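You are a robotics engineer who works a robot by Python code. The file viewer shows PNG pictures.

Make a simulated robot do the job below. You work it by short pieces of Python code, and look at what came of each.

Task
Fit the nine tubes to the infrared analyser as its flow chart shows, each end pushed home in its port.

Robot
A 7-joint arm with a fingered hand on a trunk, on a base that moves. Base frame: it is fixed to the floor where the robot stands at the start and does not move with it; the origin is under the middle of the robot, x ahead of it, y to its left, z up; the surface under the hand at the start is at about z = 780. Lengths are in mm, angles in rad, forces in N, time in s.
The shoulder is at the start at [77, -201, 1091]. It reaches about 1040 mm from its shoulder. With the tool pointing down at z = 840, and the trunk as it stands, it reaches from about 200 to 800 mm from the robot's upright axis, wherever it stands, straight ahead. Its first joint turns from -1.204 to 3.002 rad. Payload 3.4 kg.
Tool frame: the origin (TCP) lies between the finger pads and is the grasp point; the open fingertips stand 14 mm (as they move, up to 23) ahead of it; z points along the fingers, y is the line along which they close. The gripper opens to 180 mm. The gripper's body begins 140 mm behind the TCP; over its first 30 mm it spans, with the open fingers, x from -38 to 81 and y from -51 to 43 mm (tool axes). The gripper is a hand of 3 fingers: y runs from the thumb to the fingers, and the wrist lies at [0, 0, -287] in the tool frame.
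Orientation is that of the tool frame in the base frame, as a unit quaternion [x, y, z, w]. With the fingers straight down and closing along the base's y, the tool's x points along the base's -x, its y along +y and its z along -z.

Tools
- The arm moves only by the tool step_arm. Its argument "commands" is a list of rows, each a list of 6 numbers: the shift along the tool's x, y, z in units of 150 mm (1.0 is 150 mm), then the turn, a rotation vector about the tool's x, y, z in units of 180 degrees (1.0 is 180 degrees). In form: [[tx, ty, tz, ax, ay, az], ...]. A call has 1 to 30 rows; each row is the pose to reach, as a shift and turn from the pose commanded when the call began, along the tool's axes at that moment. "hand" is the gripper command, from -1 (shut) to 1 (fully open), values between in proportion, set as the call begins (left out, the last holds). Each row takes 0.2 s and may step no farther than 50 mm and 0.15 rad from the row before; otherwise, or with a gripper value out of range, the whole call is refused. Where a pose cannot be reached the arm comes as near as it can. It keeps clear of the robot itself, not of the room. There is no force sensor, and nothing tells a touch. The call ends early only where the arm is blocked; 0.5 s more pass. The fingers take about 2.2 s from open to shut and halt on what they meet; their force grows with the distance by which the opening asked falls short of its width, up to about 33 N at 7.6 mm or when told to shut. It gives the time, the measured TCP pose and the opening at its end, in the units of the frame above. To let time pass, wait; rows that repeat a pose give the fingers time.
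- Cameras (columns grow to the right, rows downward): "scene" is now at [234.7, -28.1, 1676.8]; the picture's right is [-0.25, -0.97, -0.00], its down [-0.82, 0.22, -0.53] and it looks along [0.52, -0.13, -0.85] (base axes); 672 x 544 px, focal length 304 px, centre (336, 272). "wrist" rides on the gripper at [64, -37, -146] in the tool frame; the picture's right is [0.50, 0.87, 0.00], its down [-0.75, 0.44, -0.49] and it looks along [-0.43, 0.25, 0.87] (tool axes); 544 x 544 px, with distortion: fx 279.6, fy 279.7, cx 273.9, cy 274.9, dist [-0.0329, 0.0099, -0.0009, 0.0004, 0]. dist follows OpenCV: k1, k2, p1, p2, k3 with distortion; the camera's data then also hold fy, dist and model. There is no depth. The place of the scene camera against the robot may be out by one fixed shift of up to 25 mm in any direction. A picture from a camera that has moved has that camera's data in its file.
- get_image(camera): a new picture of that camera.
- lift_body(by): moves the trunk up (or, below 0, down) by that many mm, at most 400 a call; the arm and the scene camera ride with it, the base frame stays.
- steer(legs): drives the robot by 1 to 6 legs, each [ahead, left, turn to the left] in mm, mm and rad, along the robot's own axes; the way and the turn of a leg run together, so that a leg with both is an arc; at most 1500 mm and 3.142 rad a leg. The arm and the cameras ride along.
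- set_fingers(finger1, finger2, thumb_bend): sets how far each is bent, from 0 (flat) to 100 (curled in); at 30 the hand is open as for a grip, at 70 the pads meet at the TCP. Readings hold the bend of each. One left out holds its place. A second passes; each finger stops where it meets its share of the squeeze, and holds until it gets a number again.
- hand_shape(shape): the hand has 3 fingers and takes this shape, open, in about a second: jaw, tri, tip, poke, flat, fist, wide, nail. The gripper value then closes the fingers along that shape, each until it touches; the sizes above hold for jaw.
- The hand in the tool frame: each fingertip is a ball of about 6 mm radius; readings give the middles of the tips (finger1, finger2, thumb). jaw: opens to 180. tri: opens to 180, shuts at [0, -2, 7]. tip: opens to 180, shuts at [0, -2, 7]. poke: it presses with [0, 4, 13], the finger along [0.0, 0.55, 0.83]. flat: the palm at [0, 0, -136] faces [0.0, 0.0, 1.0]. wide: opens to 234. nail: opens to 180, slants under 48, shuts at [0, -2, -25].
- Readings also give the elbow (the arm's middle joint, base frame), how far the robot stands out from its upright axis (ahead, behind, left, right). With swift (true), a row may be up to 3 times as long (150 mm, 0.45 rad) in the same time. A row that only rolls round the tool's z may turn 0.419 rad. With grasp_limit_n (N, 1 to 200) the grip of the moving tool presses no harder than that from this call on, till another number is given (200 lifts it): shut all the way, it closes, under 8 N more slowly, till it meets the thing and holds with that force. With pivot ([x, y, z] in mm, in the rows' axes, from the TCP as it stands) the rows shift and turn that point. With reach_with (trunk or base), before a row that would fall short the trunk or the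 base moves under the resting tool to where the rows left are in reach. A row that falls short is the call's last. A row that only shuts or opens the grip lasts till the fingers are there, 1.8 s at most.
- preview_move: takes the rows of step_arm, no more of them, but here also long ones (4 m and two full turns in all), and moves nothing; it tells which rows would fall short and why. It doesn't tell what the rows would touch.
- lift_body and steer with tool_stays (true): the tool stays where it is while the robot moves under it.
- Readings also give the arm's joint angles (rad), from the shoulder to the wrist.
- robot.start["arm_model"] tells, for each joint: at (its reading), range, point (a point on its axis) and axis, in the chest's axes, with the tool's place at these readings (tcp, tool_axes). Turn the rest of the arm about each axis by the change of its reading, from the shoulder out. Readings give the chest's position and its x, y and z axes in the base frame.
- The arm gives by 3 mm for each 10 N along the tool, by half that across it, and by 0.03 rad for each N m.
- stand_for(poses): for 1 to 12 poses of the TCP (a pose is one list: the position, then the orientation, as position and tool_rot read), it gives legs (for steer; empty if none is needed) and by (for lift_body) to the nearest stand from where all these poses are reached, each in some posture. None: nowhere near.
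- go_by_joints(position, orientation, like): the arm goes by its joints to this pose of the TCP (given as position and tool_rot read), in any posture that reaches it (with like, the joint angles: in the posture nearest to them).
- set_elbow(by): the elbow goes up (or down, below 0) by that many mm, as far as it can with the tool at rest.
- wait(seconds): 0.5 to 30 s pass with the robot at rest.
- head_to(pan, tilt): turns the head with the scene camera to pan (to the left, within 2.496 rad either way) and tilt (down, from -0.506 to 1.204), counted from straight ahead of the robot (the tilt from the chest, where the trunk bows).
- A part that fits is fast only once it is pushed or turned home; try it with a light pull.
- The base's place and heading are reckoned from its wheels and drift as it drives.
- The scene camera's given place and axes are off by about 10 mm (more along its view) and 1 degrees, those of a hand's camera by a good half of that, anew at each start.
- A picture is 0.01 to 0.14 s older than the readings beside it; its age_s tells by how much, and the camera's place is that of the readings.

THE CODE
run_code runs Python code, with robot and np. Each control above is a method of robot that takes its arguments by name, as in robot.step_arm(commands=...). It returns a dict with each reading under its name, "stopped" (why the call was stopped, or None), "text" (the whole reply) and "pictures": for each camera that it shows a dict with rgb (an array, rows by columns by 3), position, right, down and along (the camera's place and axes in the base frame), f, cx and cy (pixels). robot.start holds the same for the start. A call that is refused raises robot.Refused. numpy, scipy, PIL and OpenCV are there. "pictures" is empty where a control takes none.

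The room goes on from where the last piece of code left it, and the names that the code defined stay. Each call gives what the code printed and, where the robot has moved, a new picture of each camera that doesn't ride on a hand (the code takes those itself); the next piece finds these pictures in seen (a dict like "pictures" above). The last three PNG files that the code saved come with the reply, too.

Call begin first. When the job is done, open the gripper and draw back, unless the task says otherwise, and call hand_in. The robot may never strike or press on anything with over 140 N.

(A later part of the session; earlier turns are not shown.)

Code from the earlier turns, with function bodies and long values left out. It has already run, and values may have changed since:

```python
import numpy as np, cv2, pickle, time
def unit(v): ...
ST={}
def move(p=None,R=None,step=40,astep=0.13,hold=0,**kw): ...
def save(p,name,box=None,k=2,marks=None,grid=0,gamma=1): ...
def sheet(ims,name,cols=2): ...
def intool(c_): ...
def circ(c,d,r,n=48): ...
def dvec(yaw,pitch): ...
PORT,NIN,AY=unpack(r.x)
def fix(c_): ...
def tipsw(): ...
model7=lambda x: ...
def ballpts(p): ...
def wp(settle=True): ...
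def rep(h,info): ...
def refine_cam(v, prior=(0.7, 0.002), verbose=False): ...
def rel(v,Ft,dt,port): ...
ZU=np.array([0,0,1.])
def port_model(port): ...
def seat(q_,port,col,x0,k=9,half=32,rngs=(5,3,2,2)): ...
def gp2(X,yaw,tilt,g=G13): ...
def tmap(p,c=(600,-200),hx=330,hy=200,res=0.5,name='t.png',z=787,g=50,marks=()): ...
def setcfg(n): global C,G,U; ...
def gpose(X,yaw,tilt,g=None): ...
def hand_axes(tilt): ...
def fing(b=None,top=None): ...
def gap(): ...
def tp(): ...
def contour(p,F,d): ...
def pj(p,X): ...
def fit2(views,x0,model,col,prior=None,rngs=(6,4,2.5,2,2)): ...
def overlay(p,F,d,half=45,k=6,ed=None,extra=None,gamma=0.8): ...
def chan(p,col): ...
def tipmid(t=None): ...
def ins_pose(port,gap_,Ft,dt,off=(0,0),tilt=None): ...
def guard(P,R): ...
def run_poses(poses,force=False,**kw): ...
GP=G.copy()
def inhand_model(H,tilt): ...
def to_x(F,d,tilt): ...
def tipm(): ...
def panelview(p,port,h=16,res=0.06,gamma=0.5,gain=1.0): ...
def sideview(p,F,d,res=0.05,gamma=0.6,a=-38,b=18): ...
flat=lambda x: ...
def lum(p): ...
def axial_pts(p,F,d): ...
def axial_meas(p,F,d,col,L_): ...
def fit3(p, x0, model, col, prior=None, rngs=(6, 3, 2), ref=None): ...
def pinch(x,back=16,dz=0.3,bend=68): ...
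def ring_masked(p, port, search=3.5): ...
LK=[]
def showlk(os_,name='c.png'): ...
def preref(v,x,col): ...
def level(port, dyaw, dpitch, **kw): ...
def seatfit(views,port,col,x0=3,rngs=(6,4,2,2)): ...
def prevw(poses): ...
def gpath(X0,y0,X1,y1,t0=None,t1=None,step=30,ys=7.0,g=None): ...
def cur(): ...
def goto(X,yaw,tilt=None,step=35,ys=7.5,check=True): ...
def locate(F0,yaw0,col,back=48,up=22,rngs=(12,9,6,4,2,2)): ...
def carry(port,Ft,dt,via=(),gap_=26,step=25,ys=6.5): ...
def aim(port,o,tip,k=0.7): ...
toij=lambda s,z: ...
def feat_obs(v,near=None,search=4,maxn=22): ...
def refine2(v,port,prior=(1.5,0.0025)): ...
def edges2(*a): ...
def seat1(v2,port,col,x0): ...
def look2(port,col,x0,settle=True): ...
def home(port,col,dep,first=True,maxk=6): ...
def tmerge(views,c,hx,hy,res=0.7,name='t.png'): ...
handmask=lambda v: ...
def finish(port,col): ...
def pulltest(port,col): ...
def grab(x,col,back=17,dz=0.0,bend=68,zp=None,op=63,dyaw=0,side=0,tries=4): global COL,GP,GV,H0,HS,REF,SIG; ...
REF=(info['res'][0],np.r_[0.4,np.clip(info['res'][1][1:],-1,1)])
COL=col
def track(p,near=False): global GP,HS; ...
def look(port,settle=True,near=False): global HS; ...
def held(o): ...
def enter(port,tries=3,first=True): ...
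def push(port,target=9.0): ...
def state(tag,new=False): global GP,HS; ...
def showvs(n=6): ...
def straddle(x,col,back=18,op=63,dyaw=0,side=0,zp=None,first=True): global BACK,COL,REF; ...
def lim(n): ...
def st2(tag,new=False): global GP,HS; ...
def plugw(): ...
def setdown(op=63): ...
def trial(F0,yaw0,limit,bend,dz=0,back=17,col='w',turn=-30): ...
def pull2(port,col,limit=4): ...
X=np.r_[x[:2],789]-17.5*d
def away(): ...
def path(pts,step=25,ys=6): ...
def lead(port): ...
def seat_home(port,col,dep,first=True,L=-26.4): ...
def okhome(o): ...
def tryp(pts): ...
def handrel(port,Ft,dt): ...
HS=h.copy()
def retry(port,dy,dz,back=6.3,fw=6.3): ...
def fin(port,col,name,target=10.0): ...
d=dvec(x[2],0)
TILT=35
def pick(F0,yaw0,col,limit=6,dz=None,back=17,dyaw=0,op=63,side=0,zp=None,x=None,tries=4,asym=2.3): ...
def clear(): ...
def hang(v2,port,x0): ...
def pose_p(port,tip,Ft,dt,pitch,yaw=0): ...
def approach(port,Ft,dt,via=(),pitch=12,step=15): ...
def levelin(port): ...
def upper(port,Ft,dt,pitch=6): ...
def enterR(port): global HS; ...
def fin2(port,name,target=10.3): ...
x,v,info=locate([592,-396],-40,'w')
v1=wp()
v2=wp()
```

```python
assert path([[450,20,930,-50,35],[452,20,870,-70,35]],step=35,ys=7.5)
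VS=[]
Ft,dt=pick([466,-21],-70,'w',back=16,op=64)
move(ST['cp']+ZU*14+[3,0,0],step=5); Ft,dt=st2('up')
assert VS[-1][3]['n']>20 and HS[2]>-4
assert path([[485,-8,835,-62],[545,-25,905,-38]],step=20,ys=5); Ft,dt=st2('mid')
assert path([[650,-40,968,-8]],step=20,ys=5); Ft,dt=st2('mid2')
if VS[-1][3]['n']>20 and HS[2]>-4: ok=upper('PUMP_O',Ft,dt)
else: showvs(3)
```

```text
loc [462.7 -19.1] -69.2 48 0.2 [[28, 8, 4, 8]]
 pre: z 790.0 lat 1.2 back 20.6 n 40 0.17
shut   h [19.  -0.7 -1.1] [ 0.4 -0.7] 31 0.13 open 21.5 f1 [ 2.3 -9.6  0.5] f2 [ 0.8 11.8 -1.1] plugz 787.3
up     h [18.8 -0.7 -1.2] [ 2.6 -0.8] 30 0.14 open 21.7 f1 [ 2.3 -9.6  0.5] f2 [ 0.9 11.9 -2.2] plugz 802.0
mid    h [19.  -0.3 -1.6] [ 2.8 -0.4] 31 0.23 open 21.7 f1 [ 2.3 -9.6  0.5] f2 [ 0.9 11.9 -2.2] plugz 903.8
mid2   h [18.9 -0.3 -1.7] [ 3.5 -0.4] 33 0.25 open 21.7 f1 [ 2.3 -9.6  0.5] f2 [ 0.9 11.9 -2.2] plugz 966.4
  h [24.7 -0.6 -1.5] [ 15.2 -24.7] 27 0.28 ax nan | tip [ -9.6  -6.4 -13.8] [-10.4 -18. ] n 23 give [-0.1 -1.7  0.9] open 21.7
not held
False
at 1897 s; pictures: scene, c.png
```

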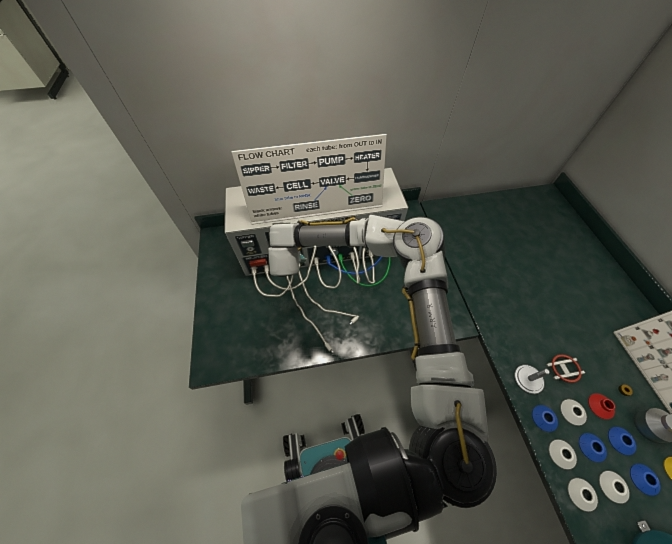

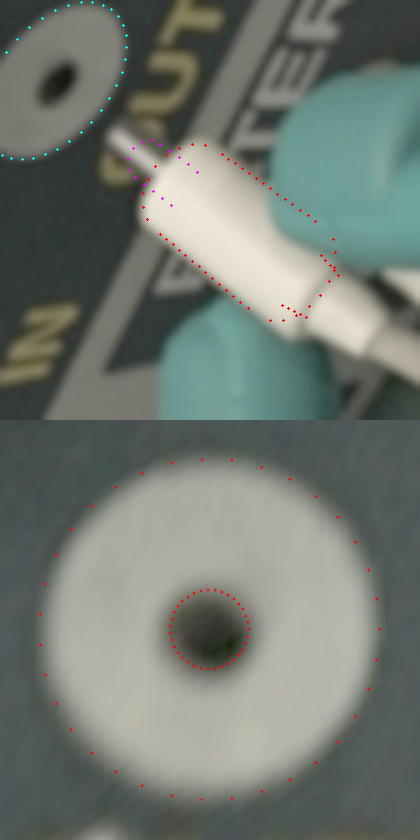

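```python
_track=track if '_track' not in globals() else _track
def track(p,near=False):
    global GP,HS
    if near: return _track(p,True)
    m0=inhand_model(None,TILT); Fo,do=m0(HS); GP0,H0_=GP.copy(),HS.copy()
    GP=tipm(); m=inhand_model(None,TILT); st=to_x(Fo,do,TILT)
    pr=np.array([st[0],-0.3,np.clip(st[2],-3,1)*0.8,st[3],st[4]]); sg=np.array([3,0.4,1.2,np.radians(3),np.radians(5)])
    h,info=fit3(intool(p),st,m,COL,prior=lambda x:(x-pr)/sg*0.4,ref=REF,rngs=(2.5,2,2))
    if info['n']>=24 and info['med']<0.35 and abs(h[4]-st[4])<np.radians(9): return h,info,m(h)
    GP,HS=GP0,H0_; return _track(p,False)
HS=to_x(Ft,dt,TILT); n0=len(LK); ok=enterR('PUMP_O'); print(ok); showlk(LK[n0:][-4:])
```

```text
h [18.9 -0.5 -1.9] [ 3.3 -0.3] 32 0.29 ax 0.4 | tip [-13.    0.4   0.7] [0.4 6.1] n 23 give [-0.1 -1.7  0.9] open 21.7
  h [18.9 -0.4 -2. ] [ 3.6 -0.6] 33 0.25 ax 0.8 | tip [-8.3 -0.7 -0.3] [0.1 5.9] n 22 give [-0.4 -2.2  0.9] open 21.7
  using first pose [-8.3 -0.4 -0.1]
  h [18.9 -0.5 -1.8] [3.2 1.2] 34 0.07 ax 3.5 | tip [2.7 0.5 1.3] [0.5 7.6] n 22 give [-0.6 -1.7  1.4] open 21.7
knuckle 48.2 cam 100.7 tilt 41.4
True
at 1901 s; pictures: scene, c.png
```

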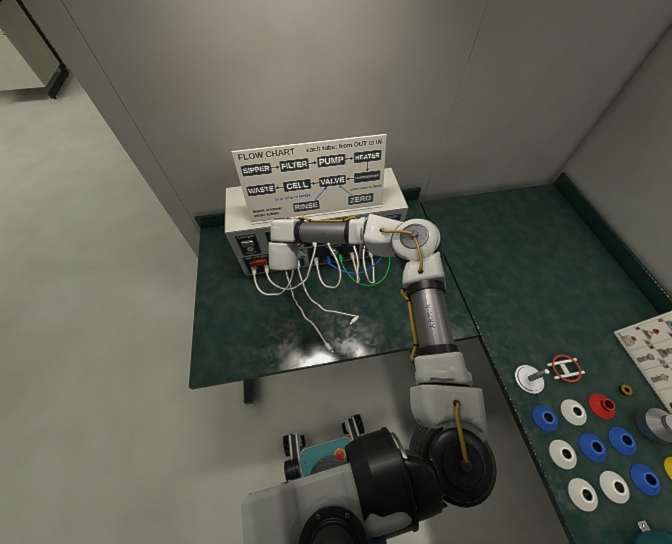

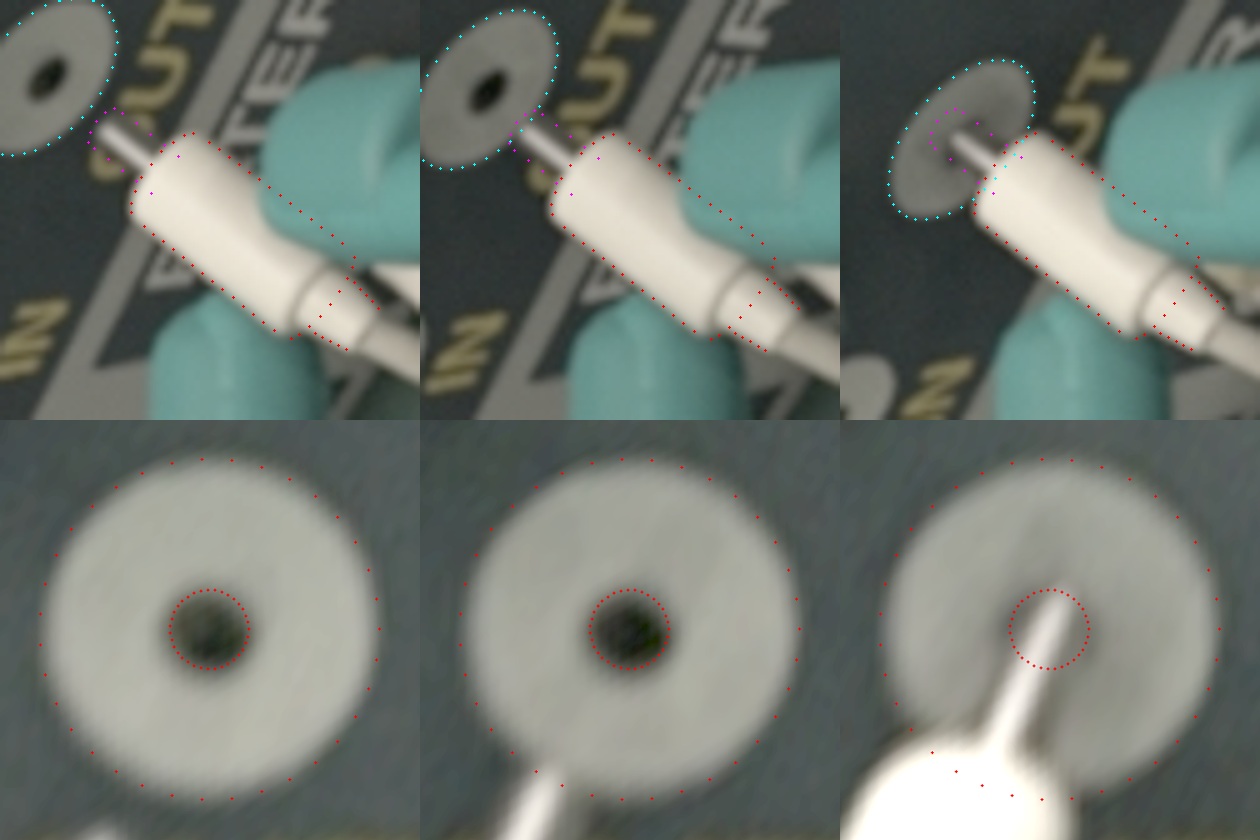

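```python
if fin2('PUMP_O','W6'):
    away(); path([[600,-40,1030,-4,28],[420,-20,1020,-4,20]]); v2=wp(); tmap(v2,(570,-20),330,220,0.55)
    for tl,yw in ((35,-157),(35,-140),(20,-157),(10,-157),(35,-125)): print(tl,yw,tryp([[430,-70,930,-90,tl],[430,-90,850,yw,tl],[418,-91,789,yw,tl]])[:100])
```

```text
h [18.9 -0.5 -1.8] [3.1 1.6] 35 0.16 ax nan | tip [4.8 0.2 1.3] [0.1 3. ] n 22 give [-0.4 -2.   1.4] open 21.7
knuckle 39.0 cam 85.4 tilt 36.3
  h [18.9 -0.5 -1.8] [3.1 2.6] 25 0.05 ax nan | tip [7.8 0.3 1.2] [0.1 4. ] n 21 give [-0.4 -1.9  0.8] open 21.7
  h [18.9 -0.5 -1.8] [3.3 3. ] 26 0.18 ax nan | tip [9.6 0.  1.4] [-0.1  4.4] n 22 give [-1.1 -2.1  0.7] open 21.7
  seat gap 1.4 [2.6 0.1] 42 0.19 | tips [-43.1  -1.8  -0.4] give [-0.4 -1.9  1.5] open 34.5 n 22
  seat gap 2.4 [0.4 0.3] 25 0.28 | tips [-32.4  -1.1   1. ] give [-0.9 -2.8  1.2] open 20.1 n 22
  seat gap 0.9 [0.3 0.2] 23 0.25 | tips [-29.1  -0.6   0.7] give [-1.2 -3.3  1.5] open 18.7 n 21
  lead -28.9
  seat gap 0.1 [-0.5  0. ] 24 0.28 | tips [-28.3  -0.5   0.8] give [-1.6 -2.6  1.4] open 20.3 n 22
  seat gap 0.1 [-0.5  0.1] 25 0.28 | tips [-28.3  -0.5   0.8] give [-2.1 -3.   1.6] open 20.3 n 22
  pull grip 23.7
  seat gap -0.3 [-0.6  1.5] 42 0.15 | tips [-47.2  -1.7   7.1] give [-0.7 -2.   1.7] open 34.4 n 22
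HOME PUMP_O
35 -157 would fall short: row 7, 8, 9, 10 (row 7: joint 3, 7 at its end (1 is at the shoulder); short by 11.
35 -140 would fall short: row 7, 8, 9 (row 7: joint 3, 7 at its end (1 is at the shoulder); short by 18.0 mm
20 -157 would fall short: row 7, 8, 9, 10 (row 7: joint 3, 7 at its end (1 is at the shoulder); short by 15.
10 -157 would fall short: row 7, 8, 9, 10 (row 7: joint 3, 7 at its end (1 is at the shoulder); short by 18.
35 -125 would fall short: row 7, 8 (row 7: joint 3, 7 at its end (1 is at the shoulder); short by 28.0 mm an
at 1929 s; pictures: scene, c.png, t.png
```

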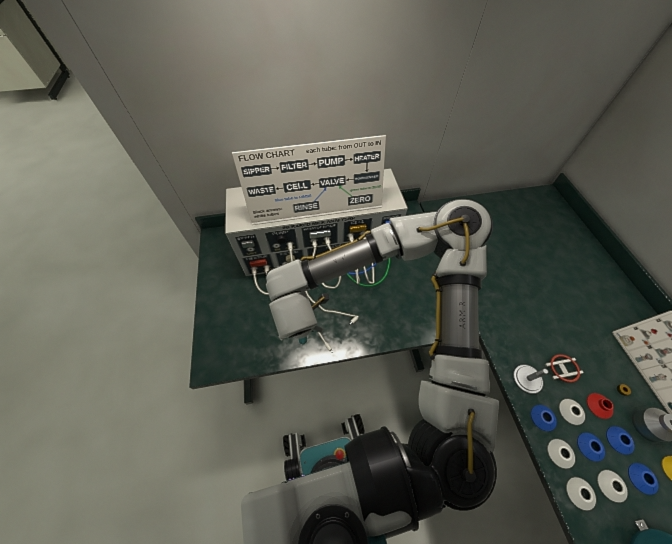

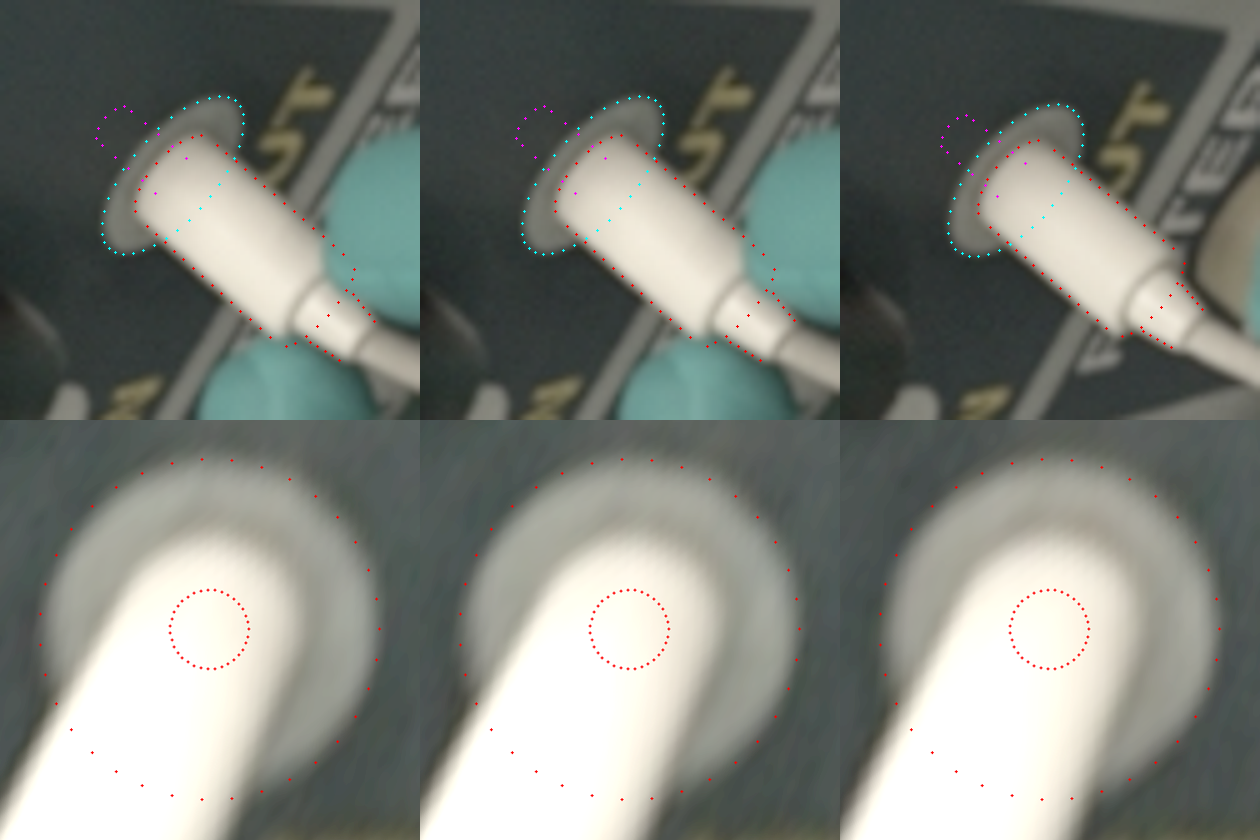

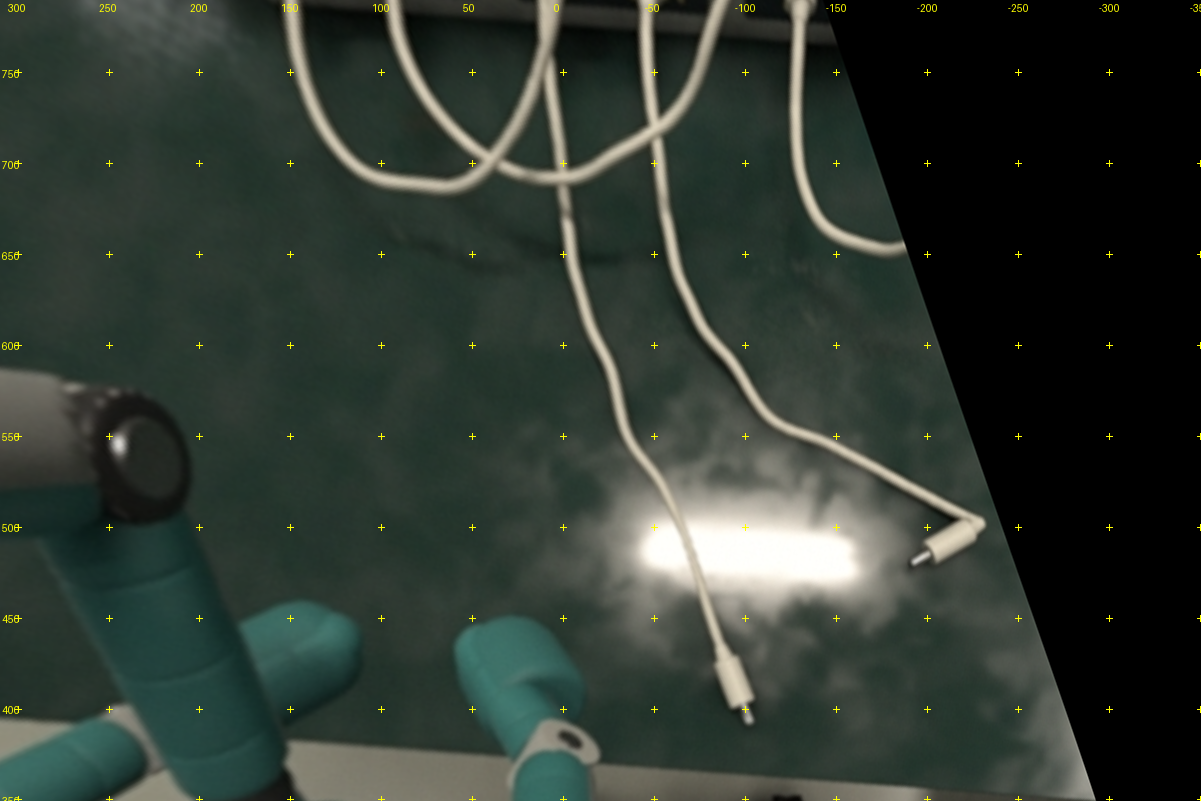

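```python
print(tryp([[400,-100,880,23,35],[414,-93,789,23,35],[440,30,820,-20,35],[480,190,795,-58,35]])[:150])
assert path([[372,-110,880,23,35],[372,-110,815,23,35]],step=25); fing(63)
v=wp(); x,info=fit2([v],[402,-98,np.radians(-157)],flat,'w',rngs=(12,9,6,4,2,2)); print(x[:2],np.degrees(x[2]),info['n'],info['med']); overlay(v,*flat(x),half=70,k=4).save('loc.png')
assert info['n']>=36 and info['med']<0.4
d=dvec(x[2],0); X=np.r_[x[:2],789]-13*d; yw=(np.degrees(x[2])+180+180)%360-180
move(*gpose(X+[0,0,20],yw,35),step=20); move(*gpose(X+[0,0,3],yw,35),step=8); fing(65); move(*gpose(X+[0,0,-0.4],yw,35),grasp_limit_n=6); fing(70); print(tp())
assert 20<gap()<25
move(ST['cp']+ZU*12,step=5); print(tp()); save(wp(),'w.png',box=(150,130,400,380),k=3)
```

```text
would fall short: row 8 (row 8: joint 2 at its end (1 is at the shoulder); short by 5.0 mm and 0.017 rad; another posture of the arm reaches the last 
PREVIEW would fall short: row 7 (row 7: joint 4 at its end (1 is at the shoulder); short by 20.0 mm and 0.07 rad; another posture of the arm reaches the last pose; with reach_with the robot looks for a place from which the rows are in reach)
Traceback (most recent call last):
  File "code177", line 2, in <module>
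    assert path([[372,-110,880,23,35],[372,-110,815,23,35]],step=25); fing(63)
           ~~~~^^^^^^^^^^^^^^^^^^^^^^^^^^^^^^^^^^^^^^^^^^^^^^^^^^^^^
AssertionError
at 1929 s; pictures: scene
```

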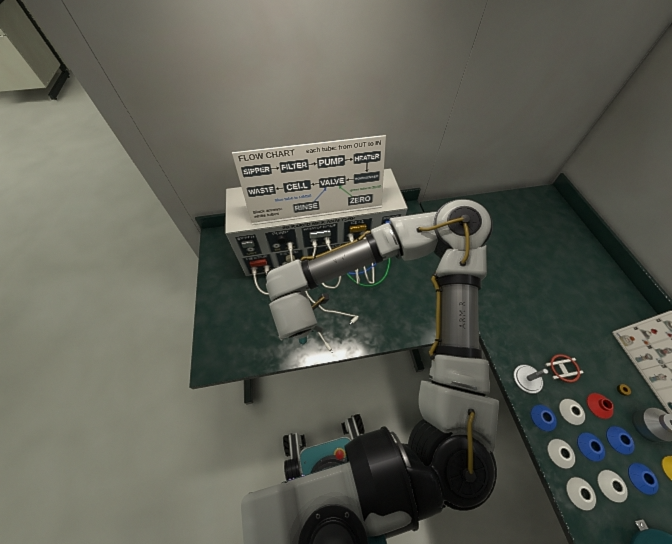

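```python
t_=tryp([[390,-103,880,23,10],[414,-93,789,23,10],[440,30,820,-20,10],[480,190,795,-58,10]]); print(t_[:150]); assert t_.startswith('every')
assert path([[380,-107,880,23,10],[380,-107,818,23,10]],step=25); fing(63)
v=wp(); x,info=fit2([v],[402,-98,np.radians(-157)],flat,'w',rngs=(12,9,6,4,2,2)); print(x[:2],np.degrees(x[2]),info['n'],info['med']); overlay(v,*flat(x),half=70,k=4).save('loc.png')
assert info['n']>=36 and info['med']<0.4
d=dvec(x[2],0); X=np.r_[x[:2],789]-13*d; yw=(np.degrees(x[2])+180+180)%360-180
move(*gpose(X+[0,0,20],yw,10),step=20); move(*gpose(X+[0,0,3],yw,10),step=8); fing(65); move(*gpose(X+[0,0,0.0],yw,10),grasp_limit_n=6); fing(70); print(tp())
assert 20<gap()<25
move(ST['cp']+ZU*12,step=5); print(tp()); save(wp(),'w.png',box=(150,130,400,380),k=3)
```

```text
every row is in reach
[401.672 -98.66 ] -158.83500442583937 48 0.11701220285186892
(1937.7, [67.0, 67.0, 100.0], [[10.9, 5.3, 8.8], [-11.1, 6.2, 9.6], [-0.2, 53.2, -38.1]], 22.0)
(1938.8, [67.0, 67.0, 100.0], [[10.8, 5.8, 8.9], [-11.1, 6.2, 9.6], [-0.2, 53.2, -38.1]], 21.9)
at 1939 s; pictures: scene, loc.png, w.png
```

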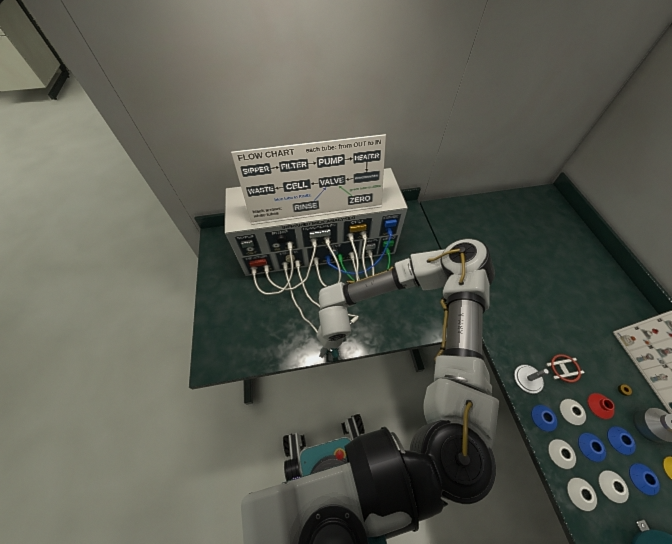

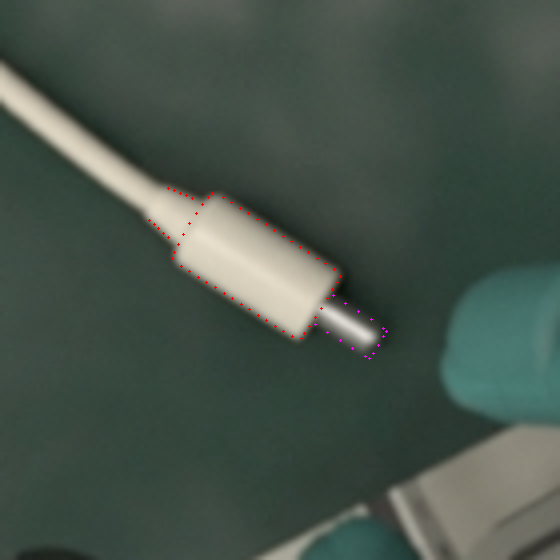

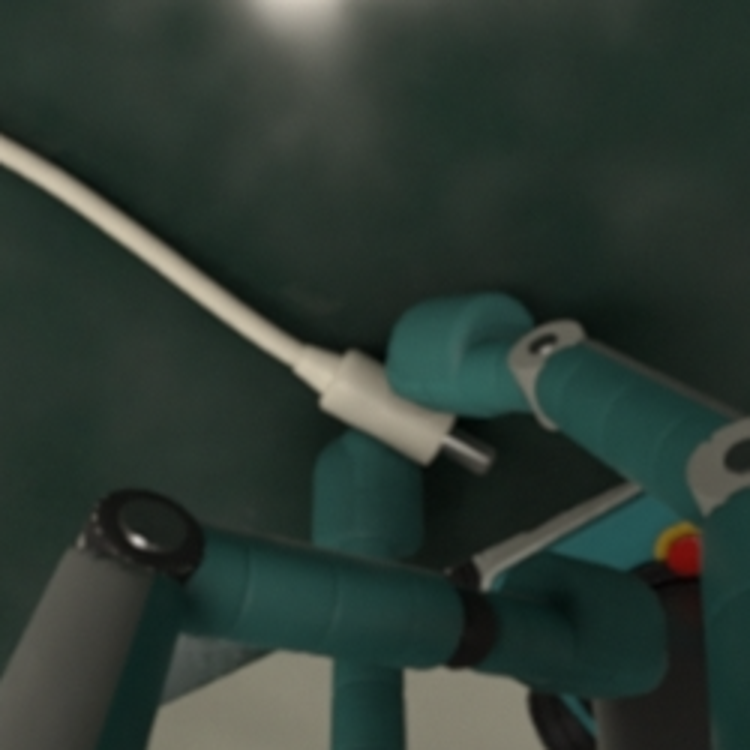

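```python
assert path([[420,-60,812,12,10],[420,30,815,-12,10],[445,130,812,-38,10],[505,222,798,-64,10]],step=18,ys=6); print(tp()); setdown()
assert path([[480,190,900,-20,20],[470,190,900,60,30]],step=35,ys=7.5); v1=wp(); tmap(v1,(510,200),130,100,0.3)
```

```text
(1944.3, [67.0, 67.0, 100.0], [[10.8, 5.8, 8.9], [-11.8, 7.0, 8.5], [-0.2, 53.2, -38.1]], 22.6)
at 1954 s; pictures: scene, t.png
```

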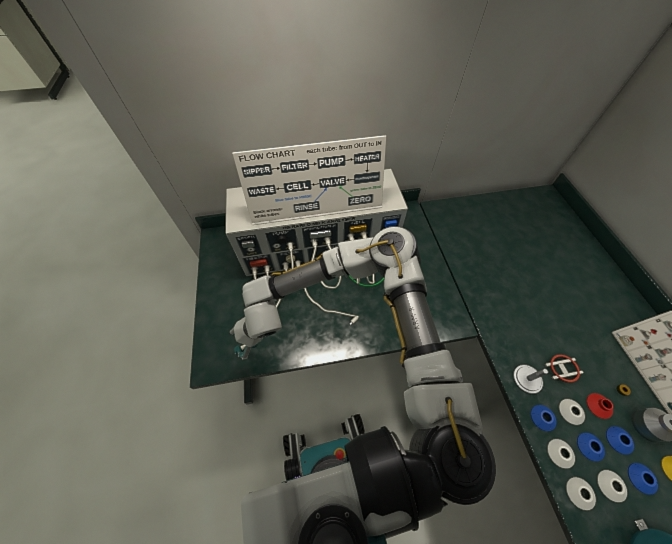

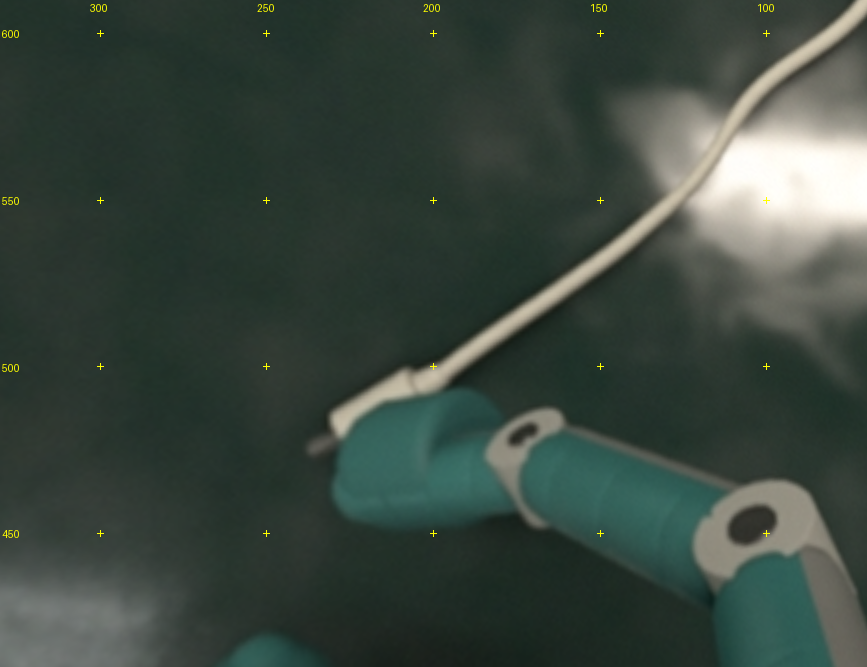

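```python
assert path([[500,186,870,118,35]],step=35,ys=7.5)
VS=[]
Ft,dt=pick([480,228],118,'w',back=19)
move(ST['cp']+ZU*14+[3,-3,0],step=5); Ft,dt=st2('up')
assert VS[-1][3]['n']>20 and HS[2]>-4
assert path([[520,212,832,98,38],[585,205,888,54,45]],step=20,ys=5); Ft,dt=st2('mid')
assert path([[650,160,965,16,47],[690,118,965,0,46]],step=20,ys=5); Ft,dt=st2('mid2')
if VS[-1][3]['n']>20 and HS[2]>-4: ok=upper('SIP_O',Ft,dt,pitch=9)
else: showvs(3)
```

```text
loc [480.8 225.6] 121.2 51 0.09 [[28, 9, 4, 10]]
 pre: z 790.0 lat 0.2 back 18.9 n 45 0.18
shut   h [17.7 -1.  -1.1] [-0.4  1.6] 38 0.11 open 24.9 f1 [  1.5 -12.6  -0. ] f2 [ 1.5 12.3 -0.7] plugz 788.3
poor grip [67.0, 67.0, 100.0]
loc [481.2 225.5] 123.4 51 0.09 [[28, 9, 4, 10]]
 pre: z 789.3 lat 0.2 back 18.9 n 46 0.15
shut   h [17.9 -0.7 -0.5] [-0.5  1.5] 38 0.05 open 22.7 f1 [  1.2 -12.9  -1.4] f2 [ 1.2  9.8 -0.4] plugz 787.9
up     h [17.9 -0.5 -0.1] [-1.6  2.3] 37 0.03 open 22.9 f1 [  0.8 -13.   -2.2] f2 [ 1.2  9.8 -0.4] plugz 802.1
mid    h [18.1 -0.2 -0.9] [-0.5  4.3] 32 0.11 open 22.9 f1 [  0.8 -13.   -2.2] f2 [ 1.2  9.8 -0.4] plugz 887.2
mid2   h [18.1 -0.1 -1.1] [-2.   6.8] 32 0.13 open 22.9 f1 [  0.8 -13.   -2.2] f2 [ 1.2  9.8 -0.4] plugz 963.8
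  h [18.3 -0.1 -1.2] [-2.9  7.4] 35 0.15 ax 0.1 | tip [-13.8   0.2   1.1] [0.9 9.4] n 22 give [-0.7 -2.1  0.7] open 22.9
  h [18.2 -0.1 -1.3] [-3.2  8.8] 35 0.18 ax 0.1 | tip [-9.   0.3  0.7] [ 1.3 10.8] n 23 give [-1.4 -2.   0.8] open 22.9
  h [18.4 -0.6 -2. ] [-2.7 12.3] 33 0.24 ax 3.3 | tip [ 3.  -0.2  0.5] [ 0.8 14.1] n 21 give [-0.9 -2.2  0.1] open 20.5
knuckle 39.0 cam 80.0 tilt 37.2
True
at 1995 s; pictures: scene, c.png
```

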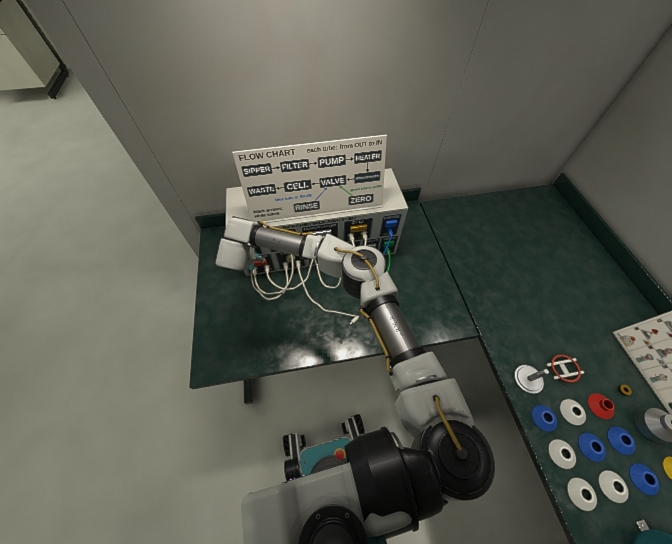

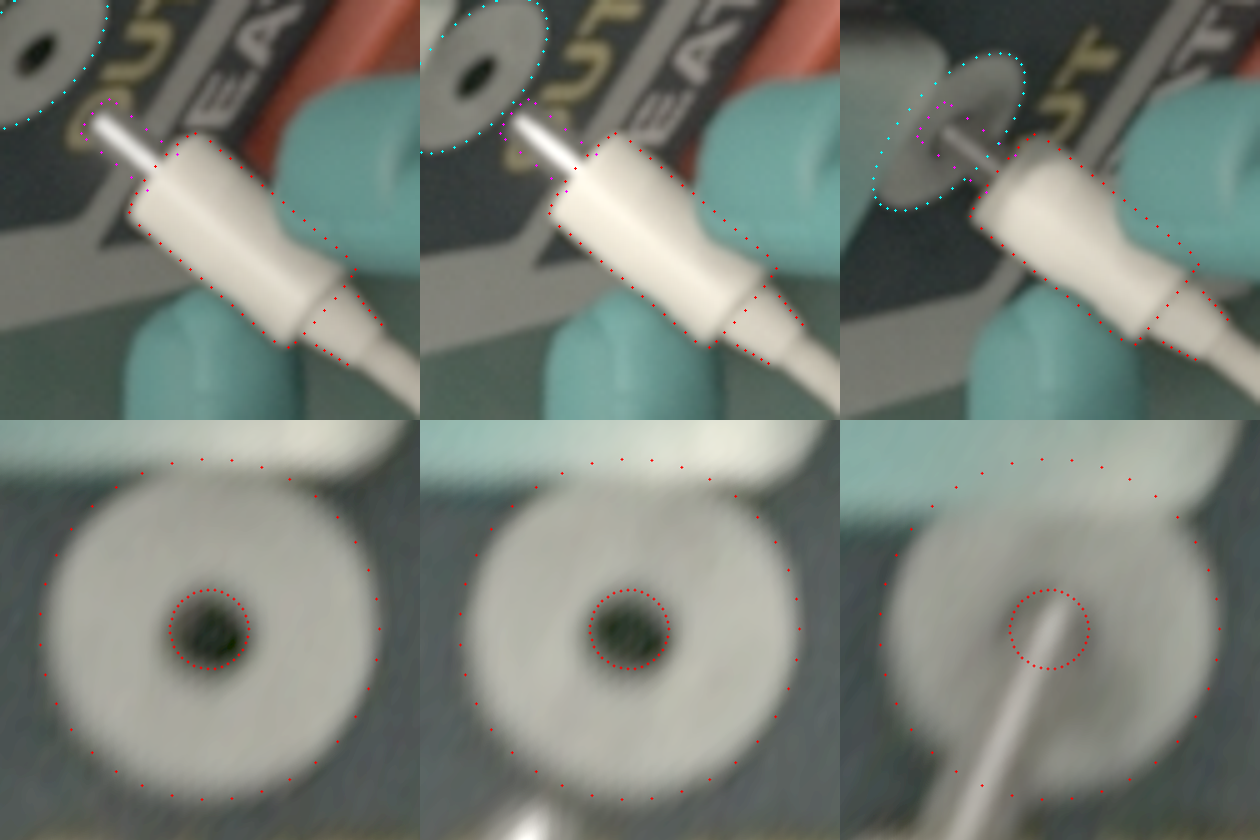

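```python
print(LK[-1]['ang']); fin2('SIP_O','W4',target=10.0)
```

```text
[ 0.815 11.759]
  h [20.6 -1.6 -3.2] [ 0.4 13.9] 21 0.22 ax nan | tip [ 6.5 -0.3 -0.3] [-2.7  5.8] n 18 give [-1.1 -1.6  0.1] open 17.9
knuckle 22.3 cam 50.1 tilt 26.9
at 2000 s; pictures: scene, c.png
```

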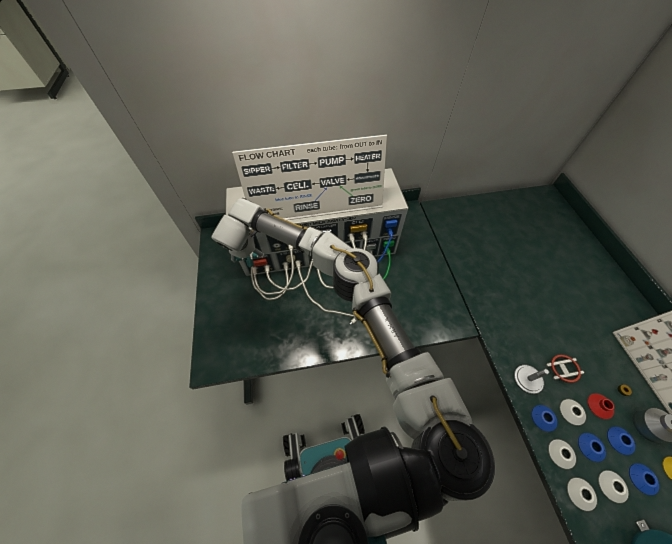

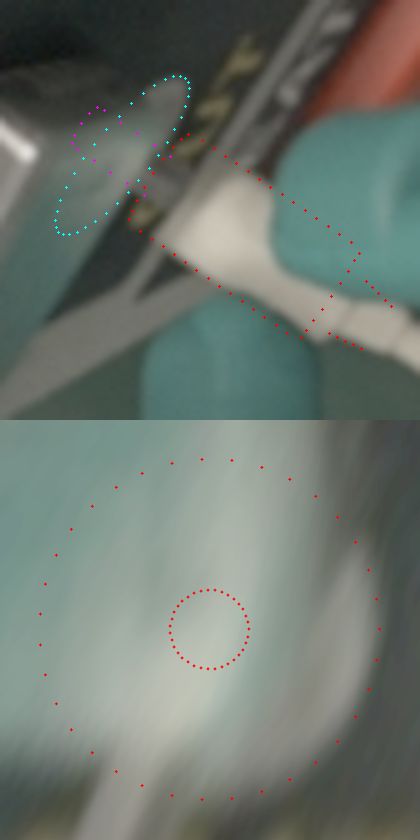

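```python
v2=LK[-1]['v']; ims=[]
for x0 in ([9.5,0,np.radians(18),0,0],[10.5,0,np.radians(25),0,0],[9,0,np.radians(12),0,0]):
    x_,(Fw,dw),info=hang(v2,'SIP_O',x0); ims.append(overlay(v2,Fw,dw,half=45,k=6,gamma=0.6,extra=circ(PORT['SIP_O'],NIN,12.7,36)))
    tw=v2['tp']+np.array(ST['r']['fingertips'][:2])@v2['tR'].T; lat=unit(np.cross(ZU,dw)); up=np.cross(dw,lat)
    print([[round(float((t-Fw)@a),1) for a in (dw,lat,up)] for t in tw])
sheet(ims,'c.png',3); print(tp())
```

```text
gap 8.4 [ 1.  15.7] [-0.3  0.2] 25 0.26
[[-16.8, -8.4, 6.1], [-15.6, 9.4, 6.4]]
gap 8.4 [ 0.9 15.6] [-0.2  0.1] 25 0.27
[[-16.8, -8.4, 6.2], [-15.6, 9.4, 6.5]]
gap 8.4 [ 0.9 15.6] [-0.3  0.2] 24 0.39
[[-16.9, -8.5, 6.1], [-15.7, 9.4, 6.4]]
(1999.6, [67.0, 68.0, 100.0], [[10.3, 8.2, 7.8], [-7.5, 6.6, 8.0], [-0.2, 53.2, -38.1]], 17.9)
at 2000 s; pictures: c.png
```

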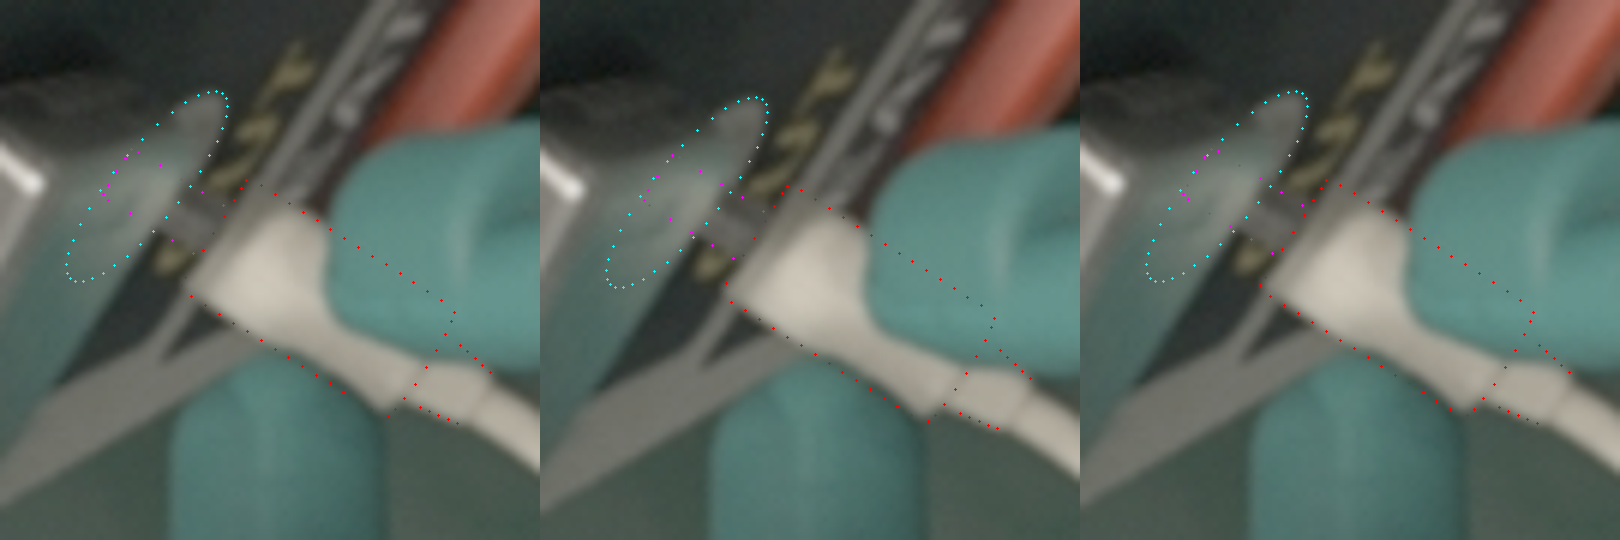

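```python
move(ST['cp']+dw*2.0-ZU*0.8,step=0.7); v2,n=refine2(wp(),'SIP_O'); x_,(Fw,dw),info=hang(v2,'SIP_O',x_); print(tp(),clear())
ims=[overlay(v2,Fw,dw,half=45,k=6,gamma=0.6,extra=circ(PORT['SIP_O'],NIN,12.7,36))]
fing(64); v2,n=refine2(wp(),'SIP_O'); x_,(Fw,dw),info=hang(v2,'SIP_O',x_)
ims.append(overlay(v2,Fw,dw,half=45,k=6,gamma=0.6,extra=circ(PORT['SIP_O'],NIN,12.7,36))); sheet(ims,'c.png',2)
```

```text
gap 8.1 [ 1.9 15.7] [-0.5  0.2] 21 0.15
(2001.2, [67.0, 68.0, 100.0], [[10.3, 8.6, 8.3], [-8.7, 7.0, 7.6], [-0.2, 53.2, -38.1]], 19.1) knuckle 20.4 cam 48.2 tilt 26.9
gap 8.7 [-0.5 14.4] [-0. -0.] 6 0.04
at 2003 s; pictures: scene, c.png
```

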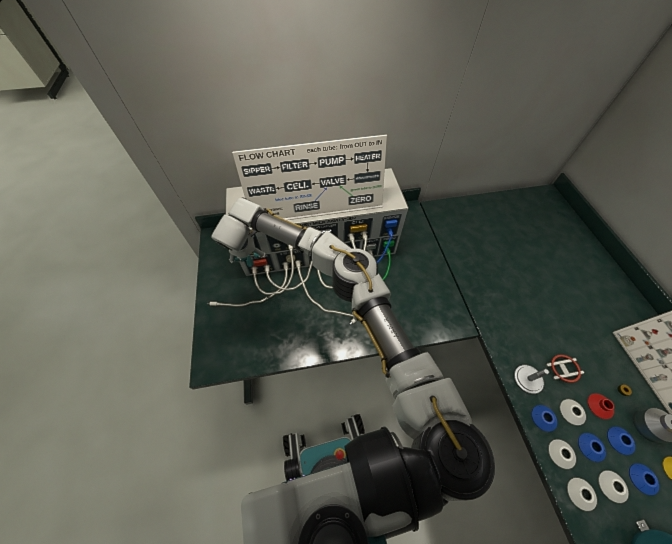

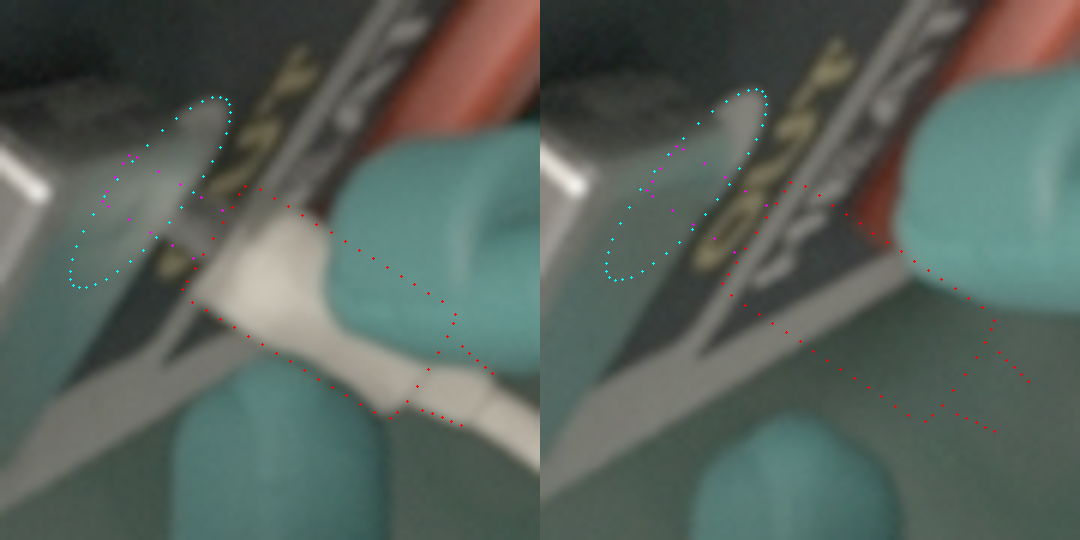

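```python
away(); path([[640,200,1000,20,30],[620,240,900,70,30]]); v1=wp(); tmap(v1,(670,220),180,130,0.35); save(v1,'w.png',k=1.3)
```

```text
at 2008 s; pictures: scene, t.png, w.png
```

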